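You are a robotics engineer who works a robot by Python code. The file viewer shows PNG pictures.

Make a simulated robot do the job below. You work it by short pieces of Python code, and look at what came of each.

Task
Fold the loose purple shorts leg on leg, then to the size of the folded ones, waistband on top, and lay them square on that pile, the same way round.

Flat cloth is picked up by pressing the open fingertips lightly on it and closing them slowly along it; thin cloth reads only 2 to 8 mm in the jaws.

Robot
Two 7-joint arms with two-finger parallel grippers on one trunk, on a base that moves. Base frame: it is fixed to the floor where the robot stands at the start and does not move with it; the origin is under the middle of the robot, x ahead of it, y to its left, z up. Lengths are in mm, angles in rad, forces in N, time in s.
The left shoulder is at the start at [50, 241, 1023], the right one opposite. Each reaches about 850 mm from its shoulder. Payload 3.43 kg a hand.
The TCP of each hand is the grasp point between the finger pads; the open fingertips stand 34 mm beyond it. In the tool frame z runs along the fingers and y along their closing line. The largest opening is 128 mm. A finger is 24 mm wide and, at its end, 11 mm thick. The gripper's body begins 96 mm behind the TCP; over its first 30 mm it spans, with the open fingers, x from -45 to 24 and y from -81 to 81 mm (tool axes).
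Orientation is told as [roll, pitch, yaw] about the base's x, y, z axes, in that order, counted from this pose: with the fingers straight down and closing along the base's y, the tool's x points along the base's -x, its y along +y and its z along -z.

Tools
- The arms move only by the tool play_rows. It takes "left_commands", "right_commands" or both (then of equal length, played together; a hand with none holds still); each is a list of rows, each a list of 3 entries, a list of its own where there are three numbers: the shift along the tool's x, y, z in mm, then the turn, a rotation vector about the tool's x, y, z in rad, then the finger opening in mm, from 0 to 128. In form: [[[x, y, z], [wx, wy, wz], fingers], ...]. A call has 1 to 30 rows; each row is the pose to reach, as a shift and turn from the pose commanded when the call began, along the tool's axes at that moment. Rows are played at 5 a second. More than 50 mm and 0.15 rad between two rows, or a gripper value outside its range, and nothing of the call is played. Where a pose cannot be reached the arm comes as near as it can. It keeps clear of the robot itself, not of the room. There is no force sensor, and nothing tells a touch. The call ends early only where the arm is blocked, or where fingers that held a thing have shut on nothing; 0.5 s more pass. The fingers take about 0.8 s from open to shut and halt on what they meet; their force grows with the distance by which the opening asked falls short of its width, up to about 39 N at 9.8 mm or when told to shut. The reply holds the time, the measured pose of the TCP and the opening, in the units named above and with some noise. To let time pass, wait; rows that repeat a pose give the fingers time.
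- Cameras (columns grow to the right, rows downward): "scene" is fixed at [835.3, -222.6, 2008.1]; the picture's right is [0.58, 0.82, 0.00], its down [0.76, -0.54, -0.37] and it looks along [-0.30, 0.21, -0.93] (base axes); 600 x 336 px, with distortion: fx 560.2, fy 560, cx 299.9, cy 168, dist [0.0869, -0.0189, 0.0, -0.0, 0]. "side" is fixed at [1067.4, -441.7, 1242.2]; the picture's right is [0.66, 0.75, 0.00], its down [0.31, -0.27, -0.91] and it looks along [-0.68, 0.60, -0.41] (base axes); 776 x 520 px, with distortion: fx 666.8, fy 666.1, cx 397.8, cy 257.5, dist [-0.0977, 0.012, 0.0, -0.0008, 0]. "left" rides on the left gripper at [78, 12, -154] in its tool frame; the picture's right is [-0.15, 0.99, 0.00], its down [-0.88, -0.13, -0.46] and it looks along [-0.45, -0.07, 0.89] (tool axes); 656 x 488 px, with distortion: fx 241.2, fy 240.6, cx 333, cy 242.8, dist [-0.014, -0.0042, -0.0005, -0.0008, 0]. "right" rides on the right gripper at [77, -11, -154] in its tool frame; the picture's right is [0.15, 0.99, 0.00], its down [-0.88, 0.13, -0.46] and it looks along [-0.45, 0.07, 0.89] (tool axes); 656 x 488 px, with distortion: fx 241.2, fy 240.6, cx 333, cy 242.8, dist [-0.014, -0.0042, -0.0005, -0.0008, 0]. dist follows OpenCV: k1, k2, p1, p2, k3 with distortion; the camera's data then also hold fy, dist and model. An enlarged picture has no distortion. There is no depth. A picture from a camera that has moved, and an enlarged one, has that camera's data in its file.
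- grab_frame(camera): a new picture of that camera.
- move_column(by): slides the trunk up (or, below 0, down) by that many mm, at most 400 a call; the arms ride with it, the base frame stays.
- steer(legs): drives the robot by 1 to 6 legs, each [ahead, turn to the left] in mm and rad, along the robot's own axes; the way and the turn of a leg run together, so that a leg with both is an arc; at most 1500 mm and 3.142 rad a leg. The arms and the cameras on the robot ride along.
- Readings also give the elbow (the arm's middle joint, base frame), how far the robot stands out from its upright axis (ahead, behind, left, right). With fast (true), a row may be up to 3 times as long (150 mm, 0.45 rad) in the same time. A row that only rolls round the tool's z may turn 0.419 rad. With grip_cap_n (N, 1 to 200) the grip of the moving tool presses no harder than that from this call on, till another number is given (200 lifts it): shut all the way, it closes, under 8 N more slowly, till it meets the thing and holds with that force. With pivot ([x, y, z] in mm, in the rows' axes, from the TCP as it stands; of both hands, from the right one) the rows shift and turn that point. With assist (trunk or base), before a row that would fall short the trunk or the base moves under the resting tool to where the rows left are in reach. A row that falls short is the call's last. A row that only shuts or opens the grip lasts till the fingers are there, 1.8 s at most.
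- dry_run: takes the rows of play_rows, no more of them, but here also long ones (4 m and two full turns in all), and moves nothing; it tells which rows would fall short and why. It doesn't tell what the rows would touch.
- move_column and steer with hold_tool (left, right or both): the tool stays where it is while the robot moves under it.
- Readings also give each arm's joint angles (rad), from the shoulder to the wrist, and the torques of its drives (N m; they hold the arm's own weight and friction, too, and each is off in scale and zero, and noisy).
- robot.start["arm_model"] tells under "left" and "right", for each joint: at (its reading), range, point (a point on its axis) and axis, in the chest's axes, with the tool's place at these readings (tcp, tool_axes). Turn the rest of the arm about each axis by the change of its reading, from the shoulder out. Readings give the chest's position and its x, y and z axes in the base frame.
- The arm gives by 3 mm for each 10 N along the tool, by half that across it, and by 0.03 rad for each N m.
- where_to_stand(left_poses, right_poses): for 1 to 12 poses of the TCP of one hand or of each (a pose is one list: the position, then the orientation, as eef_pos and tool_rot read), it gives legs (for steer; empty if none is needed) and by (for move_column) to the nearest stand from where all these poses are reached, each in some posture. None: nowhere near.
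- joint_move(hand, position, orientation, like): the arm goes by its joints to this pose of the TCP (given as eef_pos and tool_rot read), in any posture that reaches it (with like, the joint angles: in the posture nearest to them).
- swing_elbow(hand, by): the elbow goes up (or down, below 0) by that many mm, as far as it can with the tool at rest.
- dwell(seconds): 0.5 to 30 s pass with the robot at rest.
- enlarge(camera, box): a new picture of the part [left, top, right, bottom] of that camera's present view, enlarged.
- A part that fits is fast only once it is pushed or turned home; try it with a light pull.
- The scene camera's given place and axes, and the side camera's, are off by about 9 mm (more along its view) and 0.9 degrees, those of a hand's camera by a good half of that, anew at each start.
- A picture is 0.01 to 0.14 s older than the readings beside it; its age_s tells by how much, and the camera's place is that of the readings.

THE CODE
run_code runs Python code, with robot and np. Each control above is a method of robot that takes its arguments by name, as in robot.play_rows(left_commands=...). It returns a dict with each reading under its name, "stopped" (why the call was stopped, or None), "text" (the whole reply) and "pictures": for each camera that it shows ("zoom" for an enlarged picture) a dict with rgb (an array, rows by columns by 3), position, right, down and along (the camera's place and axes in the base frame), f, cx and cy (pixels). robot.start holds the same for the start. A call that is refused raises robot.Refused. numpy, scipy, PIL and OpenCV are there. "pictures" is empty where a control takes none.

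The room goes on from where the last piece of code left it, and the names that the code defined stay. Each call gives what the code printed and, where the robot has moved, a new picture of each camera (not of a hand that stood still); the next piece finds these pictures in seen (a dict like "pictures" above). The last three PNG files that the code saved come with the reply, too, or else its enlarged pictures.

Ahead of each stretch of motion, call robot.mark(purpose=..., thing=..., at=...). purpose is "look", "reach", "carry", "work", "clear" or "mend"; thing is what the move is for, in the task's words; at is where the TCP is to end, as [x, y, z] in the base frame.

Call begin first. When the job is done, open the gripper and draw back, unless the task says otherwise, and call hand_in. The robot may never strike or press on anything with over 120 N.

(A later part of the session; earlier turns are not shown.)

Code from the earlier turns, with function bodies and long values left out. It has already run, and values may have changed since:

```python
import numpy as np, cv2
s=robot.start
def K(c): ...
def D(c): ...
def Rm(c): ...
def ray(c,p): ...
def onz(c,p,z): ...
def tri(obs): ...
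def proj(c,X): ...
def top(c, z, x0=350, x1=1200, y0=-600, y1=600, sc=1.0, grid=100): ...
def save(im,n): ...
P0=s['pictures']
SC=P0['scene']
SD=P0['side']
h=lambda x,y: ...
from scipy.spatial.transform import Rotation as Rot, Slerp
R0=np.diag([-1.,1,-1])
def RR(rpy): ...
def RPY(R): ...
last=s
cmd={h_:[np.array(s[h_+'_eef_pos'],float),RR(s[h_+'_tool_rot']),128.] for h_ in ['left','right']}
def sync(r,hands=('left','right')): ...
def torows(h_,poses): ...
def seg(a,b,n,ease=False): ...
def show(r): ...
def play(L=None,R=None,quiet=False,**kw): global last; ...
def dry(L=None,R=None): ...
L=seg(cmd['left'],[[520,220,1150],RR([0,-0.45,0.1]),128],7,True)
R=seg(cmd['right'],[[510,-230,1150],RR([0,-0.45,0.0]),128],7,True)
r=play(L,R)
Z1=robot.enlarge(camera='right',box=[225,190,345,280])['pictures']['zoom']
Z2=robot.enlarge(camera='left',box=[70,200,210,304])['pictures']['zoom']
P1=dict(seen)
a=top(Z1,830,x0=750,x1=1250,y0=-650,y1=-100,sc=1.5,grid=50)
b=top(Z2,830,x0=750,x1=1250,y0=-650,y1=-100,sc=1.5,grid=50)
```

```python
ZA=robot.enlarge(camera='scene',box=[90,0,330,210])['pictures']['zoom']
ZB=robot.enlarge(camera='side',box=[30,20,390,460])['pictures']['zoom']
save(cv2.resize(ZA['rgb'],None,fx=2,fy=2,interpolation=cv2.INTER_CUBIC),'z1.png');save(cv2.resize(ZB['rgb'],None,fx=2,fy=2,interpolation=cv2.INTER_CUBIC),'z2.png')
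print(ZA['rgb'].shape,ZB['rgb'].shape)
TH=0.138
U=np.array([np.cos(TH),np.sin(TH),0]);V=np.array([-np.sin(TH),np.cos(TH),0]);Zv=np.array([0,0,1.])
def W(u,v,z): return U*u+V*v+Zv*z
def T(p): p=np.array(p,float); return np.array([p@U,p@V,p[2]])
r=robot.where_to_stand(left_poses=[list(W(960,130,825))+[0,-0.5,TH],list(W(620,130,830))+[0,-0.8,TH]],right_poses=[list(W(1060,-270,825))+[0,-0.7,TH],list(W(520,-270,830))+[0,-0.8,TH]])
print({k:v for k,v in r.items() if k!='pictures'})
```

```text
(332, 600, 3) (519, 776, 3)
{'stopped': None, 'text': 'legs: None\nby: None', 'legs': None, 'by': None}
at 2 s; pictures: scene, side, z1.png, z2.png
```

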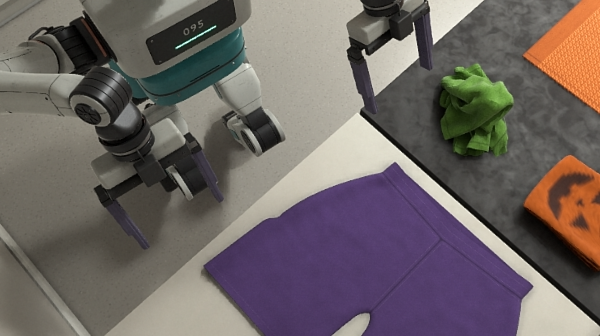

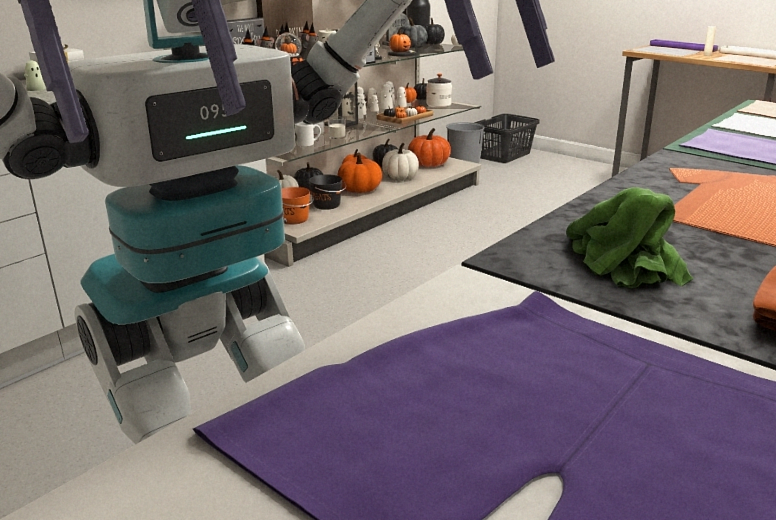

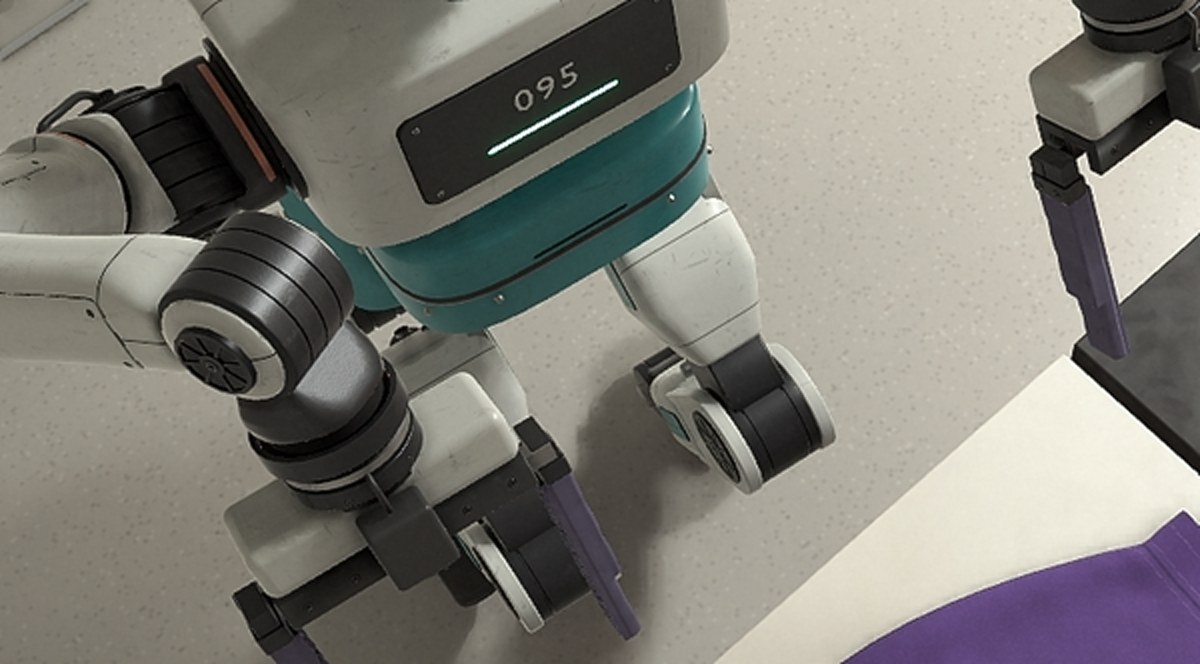

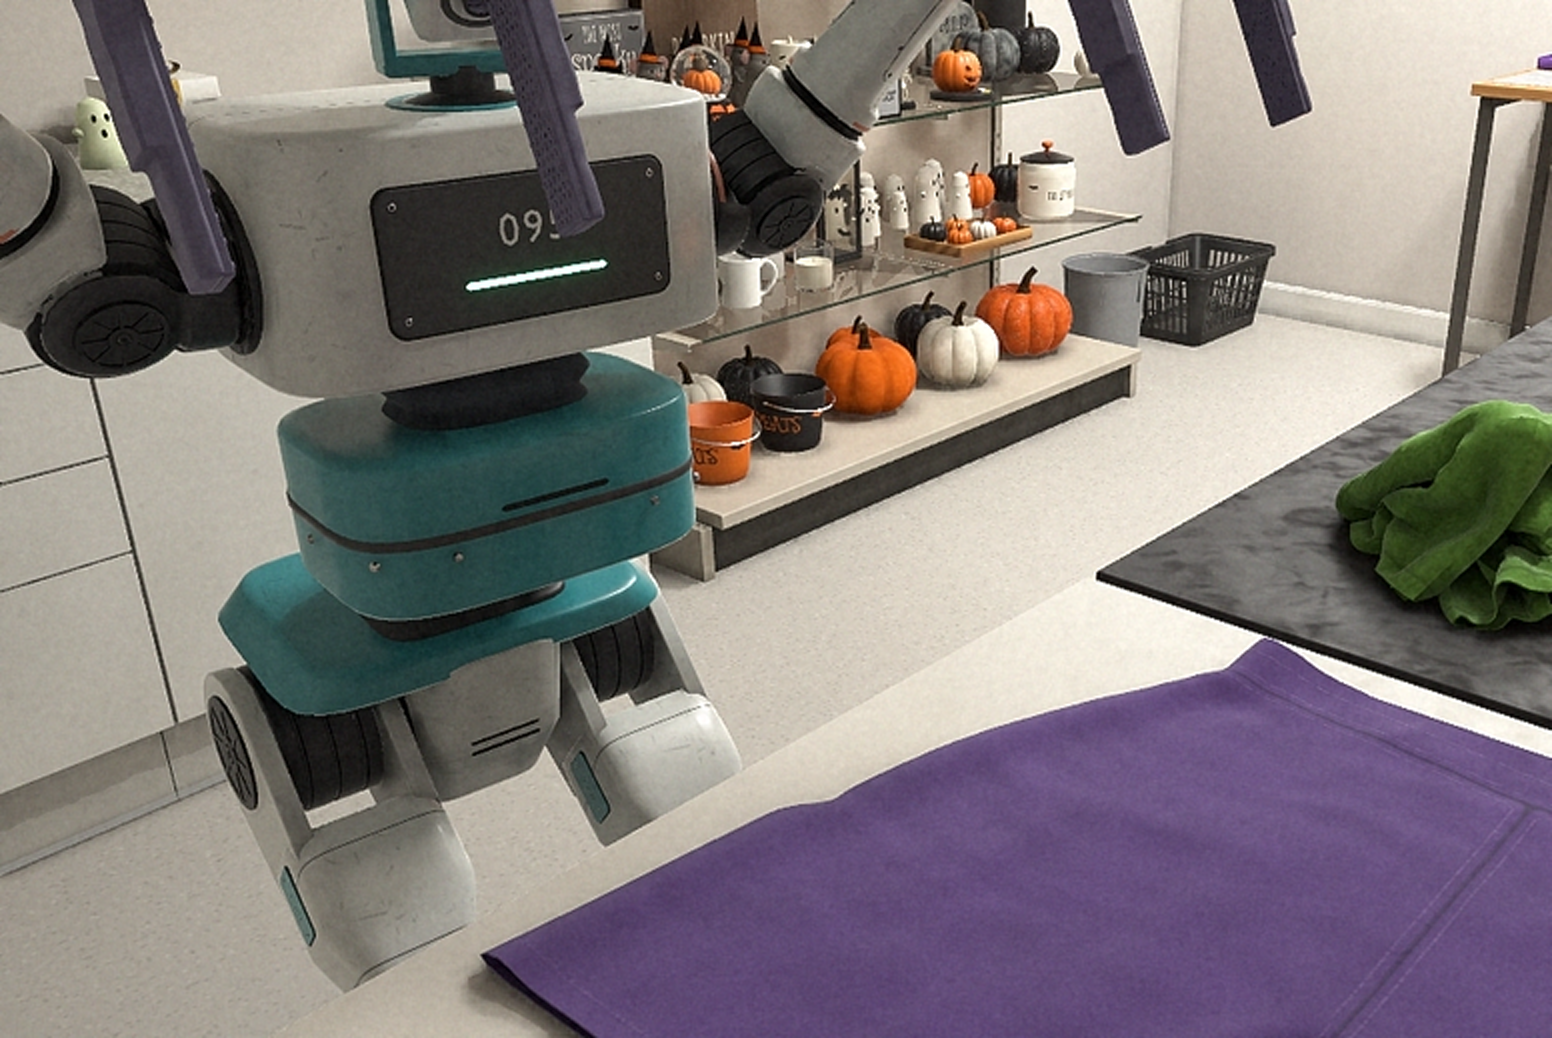

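```python
for n,a,b in [('slotR',(535,257),(503,508)),('slotL',(626,205),(607,482)),('screwR',(499,298),(458,556)),('screwL',(672,197),(655,500)),('scr1',(416,131),(392,208)),('scr2',(441,193),(409,321)),('scr3',(668,68),(657,275)),('Ltip r',(1112,355),(1147,148)),('Rtip l',(626,637),(582,226))]:
    X,e=tri([(ZA,h(*a)),(ZB,h(*b))]); print(n,X.round(0),e)
print('knee',tri([(ZA,h(790,470)),(P0['right'],(428,112)),(P0['left'],(318,97))]))
for h_ in ['left','right']:
    R_=RR(last[h_+'_tool_rot']);p=np.array(last[h_+'_eef_pos'])
    print(h_,[(p+R_@np.array([0,sg*69.5,34])).round(0) for sg in (-1,1)])
ZR1=robot.enlarge(camera='right',box=[300,50,500,200])['pictures']['zoom']
ZR2=robot.enlarge(camera='right',box=[300,150,500,300])['pictures']['zoom']
ZR3=robot.enlarge(camera='right',box=[456,50,656,200])['pictures']['zoom']
ZL1=robot.enlarge(camera='left',box=[20,60,240,225])['pictures']['zoom']
ZL2=robot.enlarge(camera='left',box=[180,90,420,270])['pictures']['zoom']
ZS1=robot.enlarge(camera='scene',box=[190,200,400,336])['pictures']['zoom']
ZS2=robot.enlarge(camera='scene',box=[340,100,560,310])['pictures']['zoom']
def mos(ims,cols=2):
    H=max(i.shape[0] for i in ims);Wd=max(i.shape[1] for i in ims)
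    out=np.zeros((H*((len(ims)+cols-1)//cols),Wd*cols,3),np.uint8)
    for k,i in enumerate(ims): out[(k//cols)*H:(k//cols)*H+i.shape[0],(k%cols)*Wd:(k%cols)*Wd+i.shape[1]]=i
    return out
save(mos([z['rgb'] for z in [ZR1,ZR2,ZR3,ZL1]]),'m1.png');save(mos([z['rgb'] for z in [ZL2,ZS1,ZS2]]),'m2.png')
print([z['rgb'].shape for z in [ZR1,ZR2,ZR3,ZL1,ZL2,ZS1,ZS2]])
```

```text
slotR [135. -40. 846.] [4.7, 4.7]
slotL [136.  40. 845.] [5.2, 5.2]
screwR [134. -76. 820.] [4.9, 4.9]
screwL [136.  78. 821.] [5.0, 5.0]
scr1 [ 143.  -88. 1059.] [3.9, 3.9]
scr2 [143. -88. 989.] [4.2, 4.2]
scr3 [148.  88. 991.] [4.6, 4.6]
Ltip r [ 540.  149. 1117.] [5.0, 5.0]
Rtip l [ 523. -161. 1118.] [4.4, 4.4]
knee (array([194.29267739, 128.79769919, 368.32025189]), [17.6, 14.8, 5.3])
left [array([ 542.,  153., 1119.]), array([ 528.,  291., 1119.])]
right [array([ 525., -300., 1120.]), array([ 525., -161., 1120.])]
[(489, 656, 3), (489, 656, 3), (489, 656, 3), (489, 656, 3), (489, 656, 3), (332, 600, 3), (332, 600, 3)]
at 2 s; pictures: m1.png, m2.png
```

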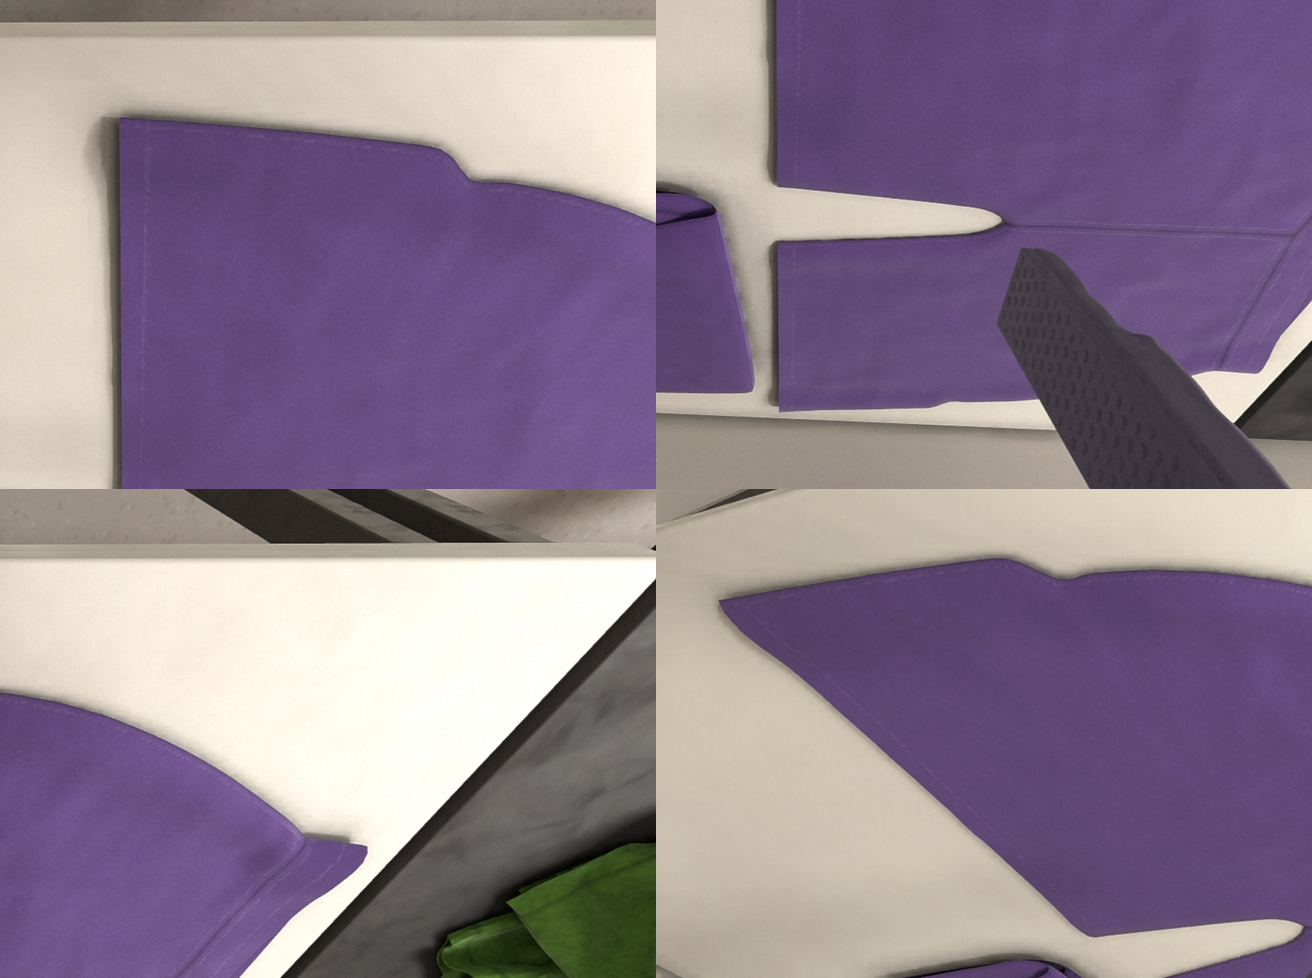

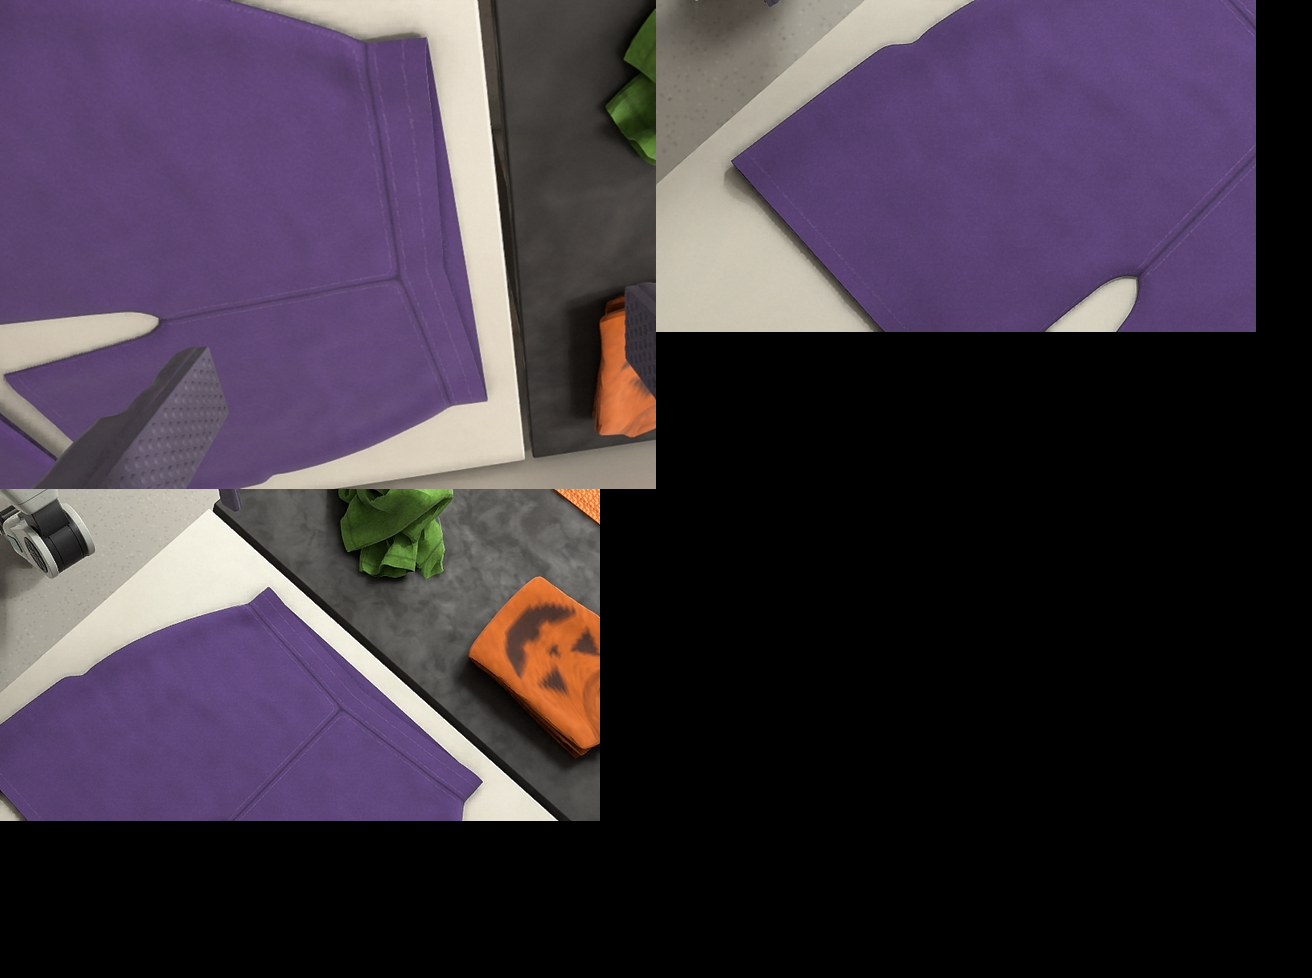

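```python
from scipy.optimize import least_squares
def tag(c,name,r=None):
    c['cam']=name
    c['Rt']=RR(r[name+'_tool_rot']) if name in('left','right') else np.eye(3)
    if name in('left','right'): c['pt']=np.array(r[name+'_eef_pos'],float)
    return c
r1=dict(last)
for c,n in [(SC,'scene'),(SD,'side'),(ZA,'scene'),(ZB,'side'),(ZS1,'scene'),(ZS2,'scene')]: tag(c,n)
for n in ['left','right']: tag(P0[n],n,s); tag(P1[n],n,r1)
for c in [Z1,ZR1,ZR2,ZR3]: tag(c,'right',r1)
for c in [Z2,ZL1,ZL2]: tag(c,'left',r1)
CAMS=['scene','side','left','right']
CAL={n:np.zeros(6) for n in CAMS}
def fix(c,cal=None):
    e=(cal or CAL)[c['cam']];Rt=c['Rt'];dR=Rt@Rot.from_rotvec(e[3:]).as_matrix()@Rt.T
    o=dict(c);o['position']=np.array(c['position'])+Rt@e[:3]
    for k in ['right','down','along']: o[k]=dR@np.array(c[k])
    return o
OBS={
'hemN':[(ZR1,(120,118)),(ZL1,(63,112)),(ZS1,(75,161)),(ZB,h(483,956)),(P0['right'],(274,249))],
'waistN':[(ZR3,(367,358)),(ZL2,(427,38)),(ZS2,(269,98)),(ZB,h(1263,638)),(P0['left'],(388,267))],
'waistN2':[(ZR3,(304,346)),(ZL2,(365,43)),(ZS2,(249,114)),(ZB,h(1228,668))],
'crotch':[(ZR2,(347,223)),(ZL2,(160,321)),(ZS1,(483,277)),(SD,h(1126,946))],
'seamT':[(ZR2,(637,233)),(ZL2,(399,278)),(ZS2,(341,220)),(ZB,h(1532,811))],
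'waistF':[(ZR2,(605,373)),(ZL2,(487,400)),(ZS2,(483,293))],
'waistF2':[(ZR2,(563,371)),(ZL2,(451,405)),(ZS2,(465,312))],
'hemNi':[(ZR2,(121,186)),(ZL1,(435,447))],
'hemFi':[(ZR2,(122,241)),(ZL2,(5,375)),(Z2,(516,132)),(Z1,(609,183))],
'notchN':[(ZR1,(470,181)),(ZL1,(406,91)),(ZS1,(259,42)),(ZB,h(833,799))],
'tabFR':[(Z1,(73,459)),(Z2,(357,432))],
'pileWF':[(Z1,(180,438)),(Z2,(388,403))],
'pileFN':[(Z1,(506,136)),(Z2,(360,106))],
'tabNL':[(ZA,h(1065,355)),(P0['left'],(387,194.5)),(P0['right'],(514,232.5))],
'tabNR':[(P1['right'],(104,64)),(P0['right'],(92,235))],
'slotR':[(ZA,h(535,257)),(ZB,h(503,508))],'screwL':[(ZA,h(672,197)),(ZB,h(655,500))],'scr2':[(ZA,h(441,193)),(ZB,h(409,321))],
'Ltip':[(ZA,h(1112,355)),(ZB,h(1147,148))],'Rtip':[(ZA,h(626,637)),(ZB,h(582,226))],
}
KNOWN={'Ltip':(np.array([542.,153,1119]),3),'Rtip':(np.array([525.,-161,1120]),3)}
PLANE=['tabFR','tabNL','tabNR']
def ba(OBS,verbose=True):
    global CAL,PT
    names=list(OBS);X0=[tri([(fix(c),p) for c,p in OBS[n]])[0] for n in names]
    def res(x):
        cal={n:x[6*i:6*i+6] for i,n in enumerate(CAMS)};out=[];cache={}
        for n in CAMS:
            sp,sr=(6,0.01) if n in('scene','side') else (3,0.006)
            out+=list(cal[n][:3]/sp)+list(cal[n][3:]/sr)
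        Xs=x[24:].reshape(-1,3)
        for n,X in zip(names,Xs):
            for c,p in OBS[n]:
                if id(c) not in cache: cache[id(c)]=fix(c,cal)
                sg=max(0.6,c['f']*0.0015)
                out+=list((proj(cache[id(c)],X)[0]-p)/sg)
            if n in KNOWN: out+=list((X-KNOWN[n][0])/KNOWN[n][1])
        zz=np.array([Xs[names.index(n)][2] for n in PLANE if n in names]); out+=list((zz-zz.mean())/0.5)
        return np.array(out)
    x0=np.concatenate([CAL[n] for n in CAMS]+X0)
    so=least_squares(res,x0,loss='soft_l1',x_scale=np.array([1,1,1,.002,.002,.002]*4+[1]*(3*len(names))))
    CAL={n:so.x[6*i:6*i+6] for i,n in enumerate(CAMS)}
    PT={n:X for n,X in zip(names,so.x[24:].reshape(-1,3))}
    cov=np.linalg.inv(so.jac.T@so.jac);sd=np.sqrt(np.diag(cov))[24:].reshape(-1,3)
    if verbose:
        for n in CAMS: print(n,CAL[n].round(4))
        for i,n in enumerate(names): print(n,PT[n].round(1),'uv',T(PT[n]).round(0),'sd',sd[i].round(1),tri([(fix(c),p) for c,p in OBS[n]])[1])
ba(OBS)
```

```text
scene [ 3.8508 -0.0114  4.0257  0.0066 -0.0046  0.0052]
side [-2.6885e+00  1.6410e-01  3.3714e+00 -5.7000e-03 -2.6000e-03  6.0000e-04]
left [-1.2052e+00  1.3880e+00 -3.7782e+00 -2.2000e-03 -4.8000e-03  1.9000e-03]
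right [ 2.4050e+00 -1.7570e-01 -6.1223e+00 -2.7000e-03  7.6000e-03  0.0000e+00]
hemN [ 521.9 -243.5  805.4] uv [ 483. -313.  805.] sd [2.6 2.2 3.2] [1.6, 0.4, 0.6, 0.2, 2.5]
waistN [570.2 248.1 811.5] uv [599. 167. 811.] sd [2.4 2.6 3.7] [0.8, 0.8, 2.1, 1.2, 0.9]
waistN2 [572.5 207.9 806.2] uv [596. 127. 806.] sd [2.5 2.5 3.6] [1.1, 0.6, 1.2, 2.5]
crotch [808.7 -10.4 801.8] uv [ 800. -122.  802.] sd [3.  2.4 3.5] [1.4, 1.0, 2.2, 1.0]
seamT [772.3 217.2 804. ] uv [795. 109. 804.] sd [3.2 3.1 4.2] [0.6, 3.4, 2.0, 2.8]
waistF [954.2 307.6 811.1] uv [987. 173. 811.] sd [4.1 3.2 4.7] [1.8, 0.5, 1.4]
waistF2 [959.6 267.6 810.9] uv [987. 133. 811.] sd [4.  3.2 4.6] [0.7, 1.4, 1.2]
hemNi [ 801.1 -201.5  801.9] uv [ 766. -310.  802.] sd [3.4 2.4 3.8] [0.3, 0.3]
hemFi [ 869.7 -191.1  799.1] uv [ 835. -309.  799.] sd [3.6 2.4 3.9] [0.5, 1.3, 0.4, 0.8]
notchN [523.4 -49.7 803. ] uv [ 512. -121.  803.] sd [2.4 2.1 3.2] [0.3, 0.1, 0.3, 0.1]
tabFR [1240.4 -532.8  796.7] uv [1155. -698.  797.] sd [7.1 4.3 4.7] [0.7, 0.7]
pileWF [1150.7 -439.5  820.2] uv [1079. -594.  820.] sd [6.1 3.7 4.8] [0.1, 0.1]
pileFN [ 822.1 -247.1  818.1] uv [ 780. -358.  818.] sd [3.6 2.5 4.2] [1.7, 1.7]
tabNL [411.3 256.9 796.7] uv [443. 198. 797.] sd [2.8 3.1 4.7] [1.0, 2.1, 1.7]
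tabNR [ 549.3 -638.9  796.6] uv [ 456. -708.  797.] sd [2.9 4.9 4.7] [0.3, 0.3]
slotR [139.4 -40.1 845.8] uv [133. -59. 846.] sd [4.9 3.  5.2] [0.2, 0.2]
screwL [137.5  79.  818.7] uv [147.  59. 819.] sd [5.1 3.5 5.7] [0.2, 0.2]
scr2 [147.9 -88.4 988.8] uv [ 134. -108.  989.] sd [4.3 2.6 4.2] [0.1, 0.1]
Ltip [ 540.5  152.1 1116.2] uv [ 556.   76. 1116.] sd [2.2 2.1 2.6] [0.1, 0.1]
Rtip [ 526.9 -160.7 1119.2] uv [ 500. -232. 1119.] sd [2.4 1.8 2.2] [0.1, 0.1]
at 2 s; pictures: none, as the robot has not moved
```

```python
TH=0.155
U=np.array([np.cos(TH),np.sin(TH),0]);V=np.array([-np.sin(TH),np.cos(TH),0])
def crop(c,box,k):
    l,t,r_,b=box; return cv2.resize(c['rgb'][t:b,l:r_],None,fx=k,fy=k,interpolation=cv2.INTER_CUBIC)
save(mos([crop(P0['right'],[310,0,530,250],3),crop(P0['left'],[180,0,420,250],3)]),'m1.png')
ZR4=tag(robot.enlarge(camera='right',box=[456,0,656,100])['pictures']['zoom'],'right',r1)
save(ZR4['rgb'],'z1.png')
```

```text
at 2 s; pictures: m1.png, z1.png
```

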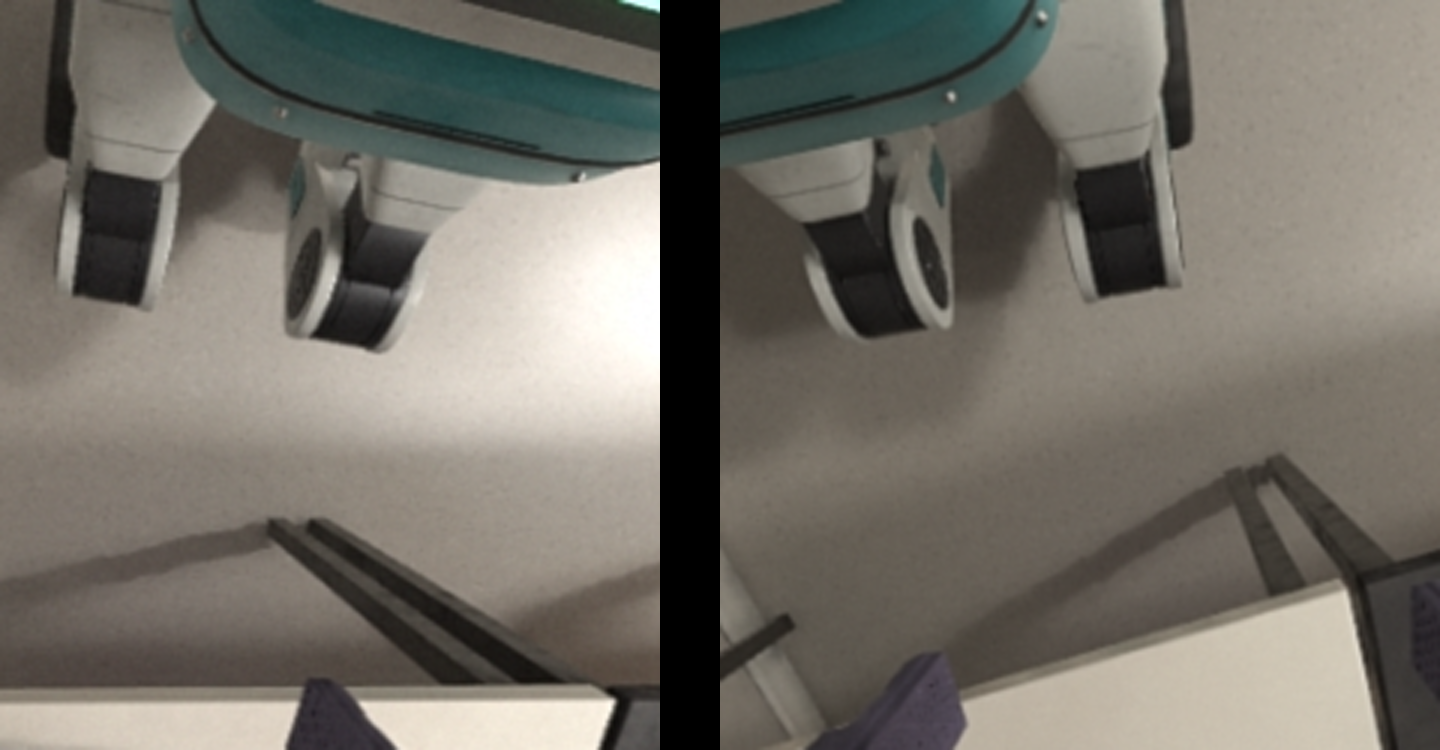

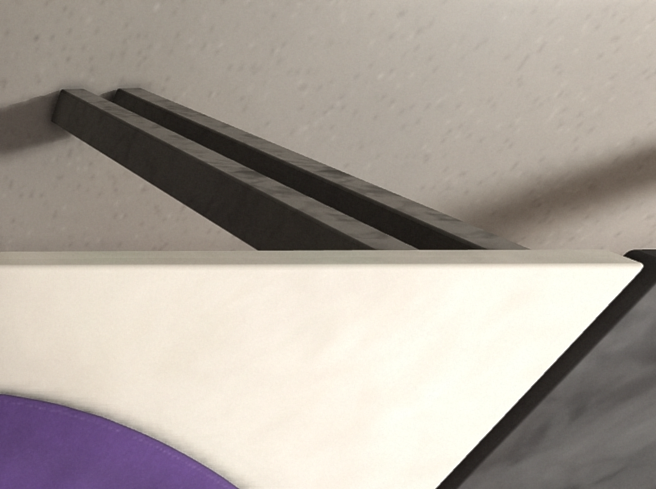

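```python
pr=lambda x,y:(310+x/3,y/3); pl=lambda x,y:(180+(x-720)/3,y/3)
cR,cL=fix(P0['right']),fix(P0['left'])
print('leg foot',T(onz(fix(ZR4),(63,90),0)),T(onz(cR,pr(270,520),0)),T(onz(cL,pl(1226,470),0)))
print('right leg foot',T(onz(cR,(239,174),0)),T(onz(cL,(203,205),0)))
print('L knee outer',tri([(cR,pr(388,350)),(cL,pl(1184,286))]),'inner',tri([(cR,pr(292,334)),(cL,pl(1086,302))]))
print('R knee outer',tri([(cR,pr(62,292)),(cL,pl(852,337))]),'inner',tri([(cR,pr(152,309)),(cL,pl(948,328))]))
print('wheel',onz(cR,pr(46,152),100),onz(cL,pl(1193,143),100))
AM=s['arm_model']
def fk(h_,q):
    m=AM[h_];Rr=np.eye(3);t=np.zeros(3);pts=[]
    for i in range(7):
        p=np.array(m['point'][i]);a=np.array(m['axis'][i]);a=a/np.linalg.norm(a)
        pts.append(Rr@p+t)
        Ri=Rot.from_rotvec(a*(q[i]-m['at'][i])).as_matrix()
        t=Rr@(p-Ri@p)+t;Rr=Rr@Ri
    return Rr@np.array(m['tcp'])+t,Rr@np.array(m['tool_axes']).T,pts
for h_ in ['left','right']:
    p,R_,pts=fk(h_,last[h_+'_joint angles']);print(p+[0,0,1022.5],RPY(R_),np.linalg.norm(pts[3]-pts[1]),np.linalg.norm(pts[5]-pts[3]))
def ik(h_,p,R_,base,q0):
    # base=(x,y,heading,chest z)
    Rb=Rot.from_euler('z',base[2]).as_matrix();pc=Rb.T@(np.array(p)-[base[0],base[1],base[3]]);Rc=Rb.T@R_
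    rg=np.array(AM[h_]['range']);lo,hi=rg[:,0]+0.03,rg[:,1]-0.03
    def f(q):
        a,b,_=fk(h_,q);return np.concatenate([a-pc,200*Rot.from_matrix(b@Rc.T).as_rotvec(),2*(q-q0)])
    so=least_squares(f,np.clip(q0,lo+1e-4,hi-1e-4),bounds=(lo,hi))
    return so.x,np.linalg.norm(so.fun[:6]),Rb@fk(h_,so.x)[2][3]+[base[0],base[1],base[3]]
```

```text
leg foot [469.37284008 152.06899662   0.        ] [472.32965137 150.59167287   0.        ] [470.9989424  153.77762459   0.        ]
right leg foot [ 468.05829117 -674.83501975    0.        ] [ 473.99536853 -671.09494383    0.        ]
L knee outer (array([195.55037697, 187.14582141, 377.79306321]), [3.0, 3.0]) inner (array([194.80680443,  81.76113578, 366.44046167]), [2.0, 2.0])
R knee outer (array([ 191.71401734, -172.4713491 ,  378.25949608]), [0.2, 0.2]) inner (array([194.65246037, -73.61861377, 357.21095339]), [3.0, 3.0])
wheel [  16.79010377 -219.24771771  100.        ] [ 22.85875561 227.15024208 100.        ]
[ 520.38562932  220.69165124 1149.1294363 ] [-0.00161719 -0.44602297  0.09896679] 310.6775802985697 300.7294108432484
[ 510.10765557 -230.22747262 1150.1836047 ] [-0.00125761 -0.44599282 -0.00091646] 310.73197119146664 300.67089520581845
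at 2 s; pictures: none, as the robot has not moved
```

```python
def ori(tilt,yaw=0,roll=0): return Rot.from_euler('z',TH+yaw).as_matrix()@Rot.from_euler('y',-tilt).as_matrix()@Rot.from_euler('x',roll).as_matrix()@R0
TIP=np.array([12,0,34.])
def tcp(u,v,z,R_,tip=TIP): return W(u,v,z)-R_@tip
def bs(u,v,dh=0,z=1022.5): p=W(u,v,0); return (p[0],p[1],TH+dh,z)
qL=np.array(last['left_joint angles']);qR=np.array(last['right_joint angles'])
def test(h_,u,v,z,R_,b,q0):
    q,e,el=ik(h_,tcp(u,v,z,R_),R_,b,q0);print(h_,u,v,z,'err',round(e,1),q.round(2),'elbow',T(el).round(0));return q
b=bs(278,-85)
for t in [0.6,0.68,0.75,0.8]: q=test('right',1098,-272,798,ori(t),b,qR)
for t in [0.1,0.2,0.3]: q2=test('left',972,135,798,ori(t),b,qL)
b2=bs(-20,-85)
q=test('right',760,-272,1020,ori(0.95),b,q);q=test('right',760,-272,1020,ori(0.95),b2,q);q=test('right',500,-272,815,ori(1.25),b2,q)
q2=test('left',775,135,935,ori(0.75),b,q2);q2=test('left',775,135,935,ori(0.75),b2,q2);q2=test('left',625,135,818,ori(1.0),b2,q2)
def drive(b0,legs):
    x,y,a=b0
    for d,t in legs:
        for i in range(50): a+=t/100;x+=d/50*np.cos(a);y+=d/50*np.sin(a);a+=t/100
    return np.array([x,y,a])
tg=W(276,-85,0)
so=least_squares(lambda x:(drive((0,0,0.0),[[x[0],x[1]],[x[0],x[2]]])-[tg[0],tg[1],TH])*[1,1,300],[140,-0.3,0.5]);print(so.x,so.cost)
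```

```text
right 1098 -272 798 err 13.3 [ 1.6  -0.03 -2.09  0.14 -1.16  0.9  -2.96] elbow [ 638. -300. 1022.]
right 1098 -272 798 err 0.8 [ 1.61 -0.   -2.11  0.21 -1.19  0.84 -2.9 ] elbow [ 638. -309. 1025.]
right 1098 -272 798 err 0.1 [ 1.7   0.14 -2.18  0.56 -1.35  0.69 -2.62] elbow [ 636. -352. 1050.]
right 1098 -272 798 err 0.0 [ 1.73  0.18 -2.23  0.69 -1.45  0.61 -2.47] elbow [ 634. -365. 1059.]
left 972 135 798 err 12.7 [ 1.67  0.03 -2.07  0.14  2.06 -1.46  0.1 ] elbow [ 638.  147. 1045.]
left 972 135 798 err 0.2 [ 1.75  0.16 -2.09  0.45  2.04 -1.33  0.24] elbow [ 634.  187. 1068.]
left 972 135 798 err 0.0 [ 1.84  0.3  -2.14  0.8   1.97 -1.15  0.42] elbow [ 621.  232. 1093.]
right 760 -272 1020 err 0.1 [ 2.6   0.88 -2.    2.32 -1.78  1.27 -1.68] elbow [ 443. -554. 1200.]
right 760 -272 1020 err 0.1 [ 2.08  0.39 -1.97  1.07 -1.71  0.89 -2.33] elbow [ 291. -427. 1158.]
right 500 -272 815 err 22.2 [ 2.1   0.42 -2.54  2.41 -2.83  1.51 -0.72] elbow [ 286. -443. 1154.]
left 775 135 935 err 0.1 [ 2.3   1.   -1.93  2.26  1.32 -1.29  1.3 ] elbow [ 470.  406. 1141.]
left 775 135 935 err 0.2 [ 1.85  0.33 -1.79  0.75  1.51 -1.    0.49] elbow [ 319.  237. 1102.]
left 625 135 818 err 0.1 [ 1.55  0.89 -1.71  1.94  0.51 -1.07  1.4 ] elbow [ 241.  384. 1016.]
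[145.72493522  -0.36478489   0.51978489] 1.1722084784107447e-26
at 2 s; pictures: none, as the robot has not moved
```

```python
robot.mark(purpose='reach',thing='far leg of the loose purple shorts',at=tcp(1098,-272,798,ori(0.72)).round().tolist())
r=robot.steer(legs=[[145.5,-0.365],[145.5,0.52]]);last=r
sync(r);show(r);print(r['text'][:300])
print('base uv',T(list(r['robot x, y, heading'][:2])+[0]),T(r['chest position']),r['chest axes'])
```

```text
left [766.2, 252.7, 1149.7] [-0.002, -0.45, 0.248] w 128.0 | cmd [ 766.2  252.7 1149.7] [-0.002 -0.45   0.248] | q [2.608, 0.539, -2.054, 1.349, 2.056, -1.571, 0.77] tq [11.15, -2.7, 3.65, -2.47, -0.36, 0.42, -0.07] elbow [424.0, 368.0, 1254.0]
right [823.3, -194.0, 1150.1] [0.0, -0.449, 0.154] w 128.0 | cmd [ 823.3 -194.  1150.1] [ 0.    -0.449  0.154] | q [2.613, 0.609, -2.026, 1.393, -1.084, 1.574, -2.473] tq [10.53, -2.24, 4.37, -3.7, -0.2, -0.56, 0.07] elbow [534.0, -413.0, 1247.0]
stopped None base [282.8, -44.6, 0.147] chest [285.0, -42.1, 1022.6] out [550.0, 280.0, 460.0, 480.0] t 5.0
clock: 5.0
left_eef_pos: [766.2, 252.7, 1149.7]
left_tool_rot: [-0.002, -0.45, 0.248]
left_width: 128.0
left_joint angles: [2.608, 0.539, -2.054, 1.349, 2.056, -1.571, 0.77]
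left_joint torques: [11.15, -2.7, 3.65, -2.47, -0.36, 0.42, -0.07]
left_elbow: [424.0, 368.0, 1254.0]
right_eef_pos: [823.3, -
base uv [272.52430847 -87.72400635   0.        ] [ 275.08388409  -85.59361374 1022.6       ] [[0.9889, 0.1486, 0.0003], [-0.1486, 0.9889, 0.0002], [-0.0002, -0.0003, 1.0]]
at 5 s; pictures: scene, right, left, side
```

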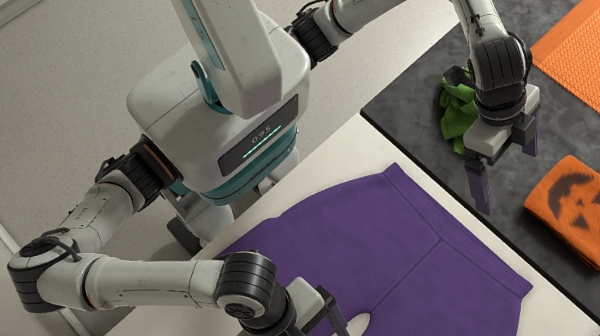

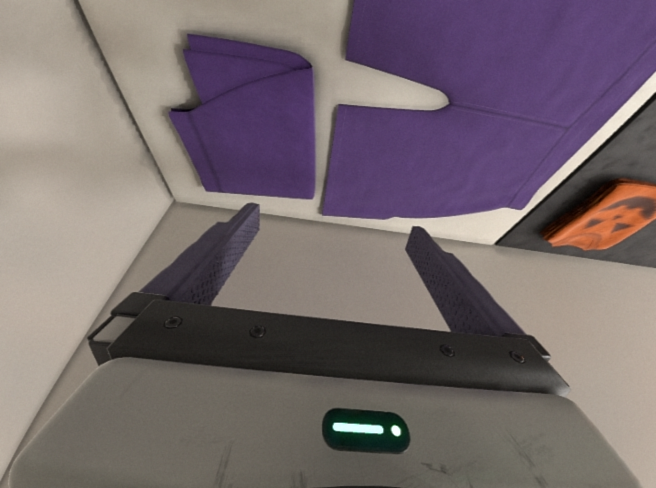

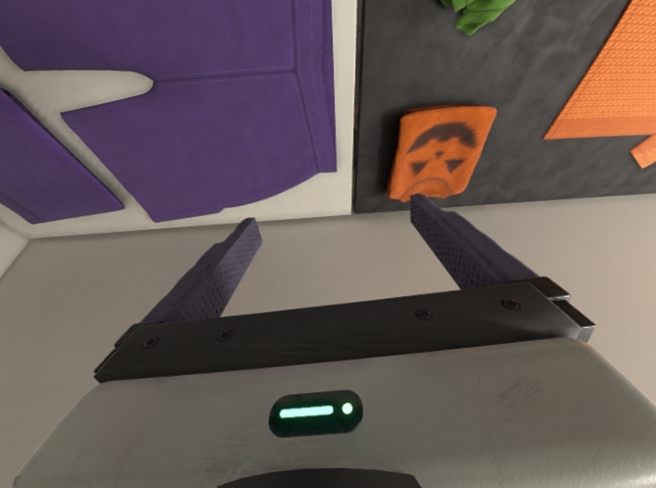

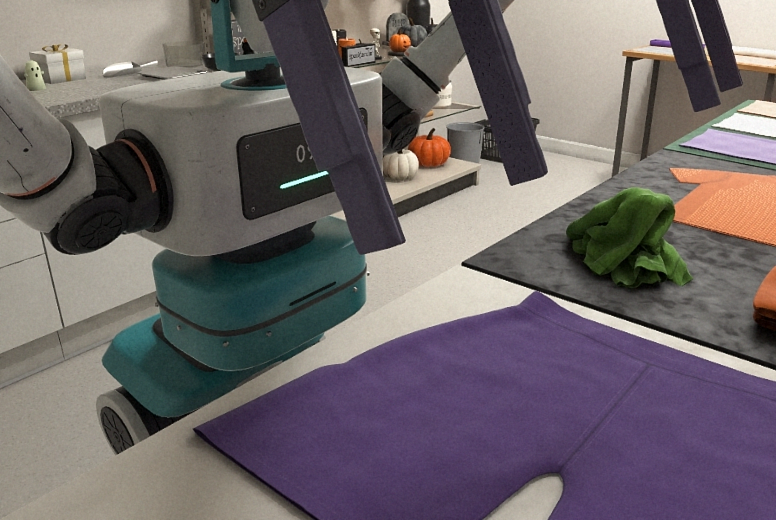

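```python
r2=dict(last); P2={k:tag(dict(seen[k]),k,r2) for k in seen}
def zoom(n,box): return tag(robot.enlarge(camera=n,box=box)['pictures']['zoom'],n,last)
A1=zoom('right',[130,20,370,215]);A2=zoom('right',[305,40,585,250]);A3=zoom('left',[130,50,370,230]);A4=zoom('left',[0,55,240,250])
A5=zoom('side',[320,130,580,280])
save(mos([z['rgb'] for z in [A1,A2,A3,A4]]),'m1.png');save(A5['rgb'],'z1.png')
print([z['rgb'].shape for z in [A1,A2,A3,A4,A5]])
for sg in(-1,1):
  for yy in (64,75):
    for xx in (-12,12):
        p=cmd['right'][0]+cmd['right'][1]@np.array([xx,sg*yy,34]);print(xx,sg*yy,proj(fix(A5),p).round(0))
```

```text
[(489, 656, 3), (489, 656, 3), (489, 656, 3), (489, 656, 3), (519, 776, 3)]
-12 -64 [[264. 372.]]
12 -64 [[161. 397.]]
-12 -75 [[218. 395.]]
12 -75 [[115. 419.]]
-12 64 [[667. 176.]]
12 64 [[570. 203.]]
-12 75 [[693. 163.]]
12 75 [[596. 191.]]
at 5 s; pictures: m1.png, z1.png
```

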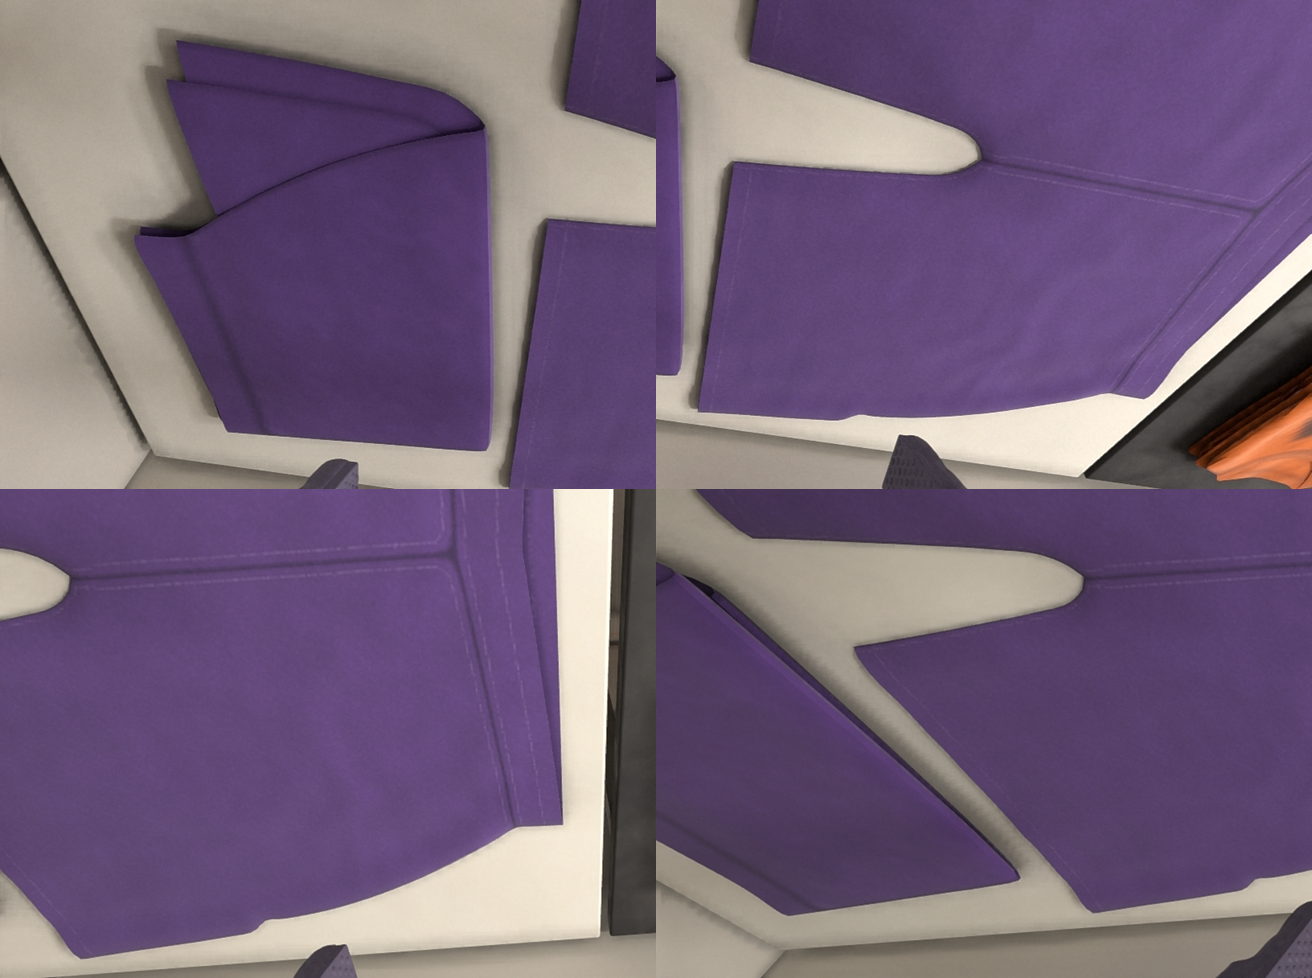

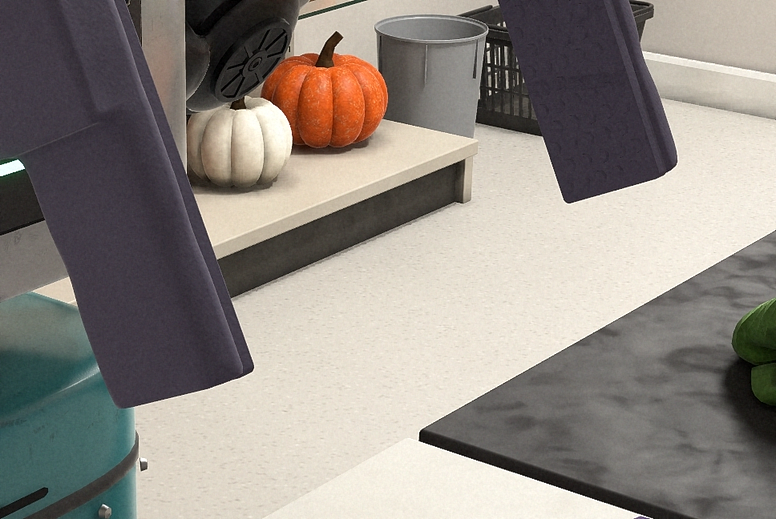

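```python
def add(n,*o): OBS.setdefault(n,[]).extend(o)
add('crotch',(A2,(983-656,160)),(A3,(71,581-489)),(A4,(1085-656,581-489)))
add('seamT',(A2,(1257-656,210)),(A3,(452,558-489)))
add('waistF',(A2,(1146-656,399)),(A3,(563,824-489)))
add('waistF2',(A2,(1113-656,393)),(A3,(515,827-489)))
add('hemNi',(A1,(566,110)),(A2,(751-656,61)))
add('hemFi',(A1,(548,220)),(A2,(734-656,162)),(A4,(855-656,647-489)))
add('hemF',(A2,(699-656,412)),(A3,(80,958-489)),(A4,(1091-656,912-489)),(ZR2,(779-656,412)),(Z1,(611,471)))
add('notchF',(A2,(858-656,415)),(A3,(265,921-489)),(A4,(1254-656,879-489)),(ZR2,(949-656,402)))
add('tabFR',(A1,(154,455)),(A4,(781-656,950-489)))
add('tabFL',(A3,(600,936-489)),(ZL2,(524,458)))
add('pileWF',(A1,(226,432)),(A4,(787-656,915-489)))
add('pileFN',(A1,(484,129)))
add('pileWN',(A1,(135,236)),(Z2,(149,283)))
add('pileH1',(A1,(167,80)),(Z2,(72,174)))
add('pileH2',(A1,(177,41)),(Z2,(56,146)))
add('pileFF',(A1,(489,450)),(A4,(1019-656,879-489)),(Z1,(567,436)))
add('tabNL',(A5,(408,437)))
PLANE=['tabFR','tabNL','tabNR','tabFL']
ba(OBS)
```

```text
scene [ 2.443  -0.6958  4.8885  0.0078 -0.0059  0.0058]
side [-4.2367e+00  1.2702e+00  5.6458e+00 -5.8000e-03 -5.6000e-03  1.2000e-03]
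left [-4.8030e-01  2.9555e+00 -4.8503e+00 -1.4000e-03 -5.6000e-03  7.0000e-04]
right [ 4.1116e+00 -1.6525e+00 -4.1287e+00 -6.5000e-03  3.0000e-03 -2.3000e-03]
hemN [ 521.8 -243.1  806.4] uv [ 478. -321.  806.] sd [2.  2.3 2.2] [1.2, 0.0, 0.6, 0.2, 2.0]
waistN [570.  249.2 810.9] uv [602. 158. 811.] sd [1.7 2.  2.7] [1.0, 0.9, 2.2, 1.4, 1.2]
waistN2 [572.4 208.8 805.4] uv [598. 118. 805.] sd [1.7 2.1 2.6] [1.7, 0.4, 0.9, 2.7]
crotch [807.8  -8.9 803.4] uv [ 797. -134.  803.] sd [1.9 2.2 2.2] [1.7, 0.7, 1.7, 0.8, 1.0, 0.4, 0.6]
seamT [771.9 217.9 805.5] uv [796.  96. 806.] sd [1.8 2.  2.5] [0.3, 2.9, 2.3, 2.9, 0.3, 2.0]
waistF [954.6 308.8 811.8] uv [991. 158. 812.] sd [2.  2.  2.6] [2.3, 0.4, 1.9, 0.3, 0.3]
waistF2 [959.1 268.8 812.7] uv [989. 117. 813.] sd [2.  2.1 2.6] [1.1, 1.4, 1.4, 0.4, 0.7]
hemNi [ 801.9 -199.1  802.9] uv [ 762. -321.  803.] sd [2.1 2.3 2.7] [0.8, 1.2, 0.9, 1.0]
hemFi [ 868.5 -189.8  801.5] uv [ 829. -322.  802.] sd [2.  2.3 2.2] [0.6, 1.4, 0.2, 0.9, 0.4, 0.1, 0.6]
notchN [523.4 -49.7 802.9] uv [ 509. -130.  803.] sd [1.9 2.2 2.3] [1.1, 0.4, 0.6, 0.6]
tabFR [1243.3 -533.   796.6] uv [1146. -719.  797.] sd [3.5 3.5 2.7] [1.5, 1.0, 1.6, 1.2]
pileWF [1148.1 -436.3  823.4] uv [1067. -608.  823.] sd [2.8 3.  2.5] [0.4, 0.2, 0.6, 0.4]
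pileFN [ 822.6 -246.2  820. ] uv [ 775. -370.  820.] sd [2.1 2.4 2.7] [1.5, 1.9, 0.5]
tabNL [411.3 258.2 796.4] uv [446. 192. 796.] sd [2.1 2.2 2.7] [1.1, 1.8, 1.5, 0.1]
tabNR [ 550.8 -636.1  796.5] uv [ 446. -714.  796.] sd [2.6 3.8 2.7] [0.1, 0.1]
slotR [139.  -39.7 845.4] uv [131. -61. 845.] sd [4.6 3.  4.4] [0.2, 0.2]
screwL [136.9  79.4 818.1] uv [148.  57. 818.] sd [4.7 3.4 4.8] [0.3, 0.3]
scr2 [147.4 -88.2 988.4] uv [ 132. -110.  988.] sd [4.1 2.6 3.6] [0.2, 0.2]
Ltip [ 539.8  152.2 1117. ] uv [ 557.   67. 1117.] sd [2.  2.  2.2] [0.3, 0.3]
Rtip [ 526.7 -160.6 1120. ] uv [ 496. -240. 1120.] sd [2.2 1.9 2. ] [0.1, 0.1]
hemF [1142.4 -146.3  812.5] uv [1106. -321.  813.] sd [2.6 2.5 2.5] [1.1, 0.6, 0.6, 0.5, 0.7]
notchF [1090.3   36.8  804. ] uv [1083. -132.  804.] sd [2.3 2.2 2.5] [0.3, 0.5, 0.7, 0.2]
tabFL [1102.8  368.   796.5] uv [1146.  193.  797.] sd [3.3 2.2 2.7] [0.4, 0.4]
pileWN [ 966.6 -479.9  822.6] uv [ 881. -623.  823.] sd [3.  3.3 3.3] [0.3, 0.3]
pileH1 [ 857.8 -438.8  819.7] uv [ 780. -566.  820.] sd [2.5 3.  3.3] [0.5, 0.5]
pileH2 [ 836.4 -430.3  817.4] uv [ 760. -554.  817.] sd [2.4 2.9 3. ] [0.2, 0.2]
pileFF [1081.2 -182.5  824.9] uv [1040. -347.  825.] sd [2.4 2.5 2.4] [0.8, 0.8, 1.5]
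at 5 s; pictures: none, as the robot has not moved
```

```python
def bez(a,mid,b,n,ease=0.6):
    sl=Slerp([0,1],Rot.from_matrix([a[1],b[1]]));ts=np.linspace(0,1,200)
    P=np.array([(1-t)**2*np.array(a[0])+2*t*(1-t)*np.array(mid)+t*t*np.array(b[0]) for t in ts])
    Ls=np.r_[0,np.cumsum(np.linalg.norm(np.diff(P,axis=0),axis=1))];Ls/=Ls[-1];out=[]
    for i in range(1,n+1):
        t=i/n;t=(1-ease)*t+ease*(3*t*t-2*t**3)
        p=np.array([np.interp(t,Ls,P[:,k]) for k in range(3)])
        out.append([p,sl(min(t,1)).as_matrix(),a[2]*(1-t)+b[2]*t])
    return out
def tipuv(h_,r=None,tip=TIP):
    r=r or last; return T(np.array(r[h_+'_eef_pos'])+RR(r[h_+'_tool_rot'])@tip).round(1)
RL,RRt=ori(0.27),ori(0.70)
gL=[tcp(973,122,822,RL),RL,46];gR=[tcp(1088,-285,824,RRt),RRt,46]
L=bez(cmd['left'],gL[0]+W(-20,0,150),gL,13);R=bez(cmd['right'],gR[0]+W(-70,0,130),gR,13)
print(dry(L,R))
print(dry([[tcp(973,110,795,RL),RL,46]],[[tcp(1088,-265,795,RRt),RRt,46]]))
```

```text
every row is in reach
every row is in reach
at 5 s; pictures: scene, side
```

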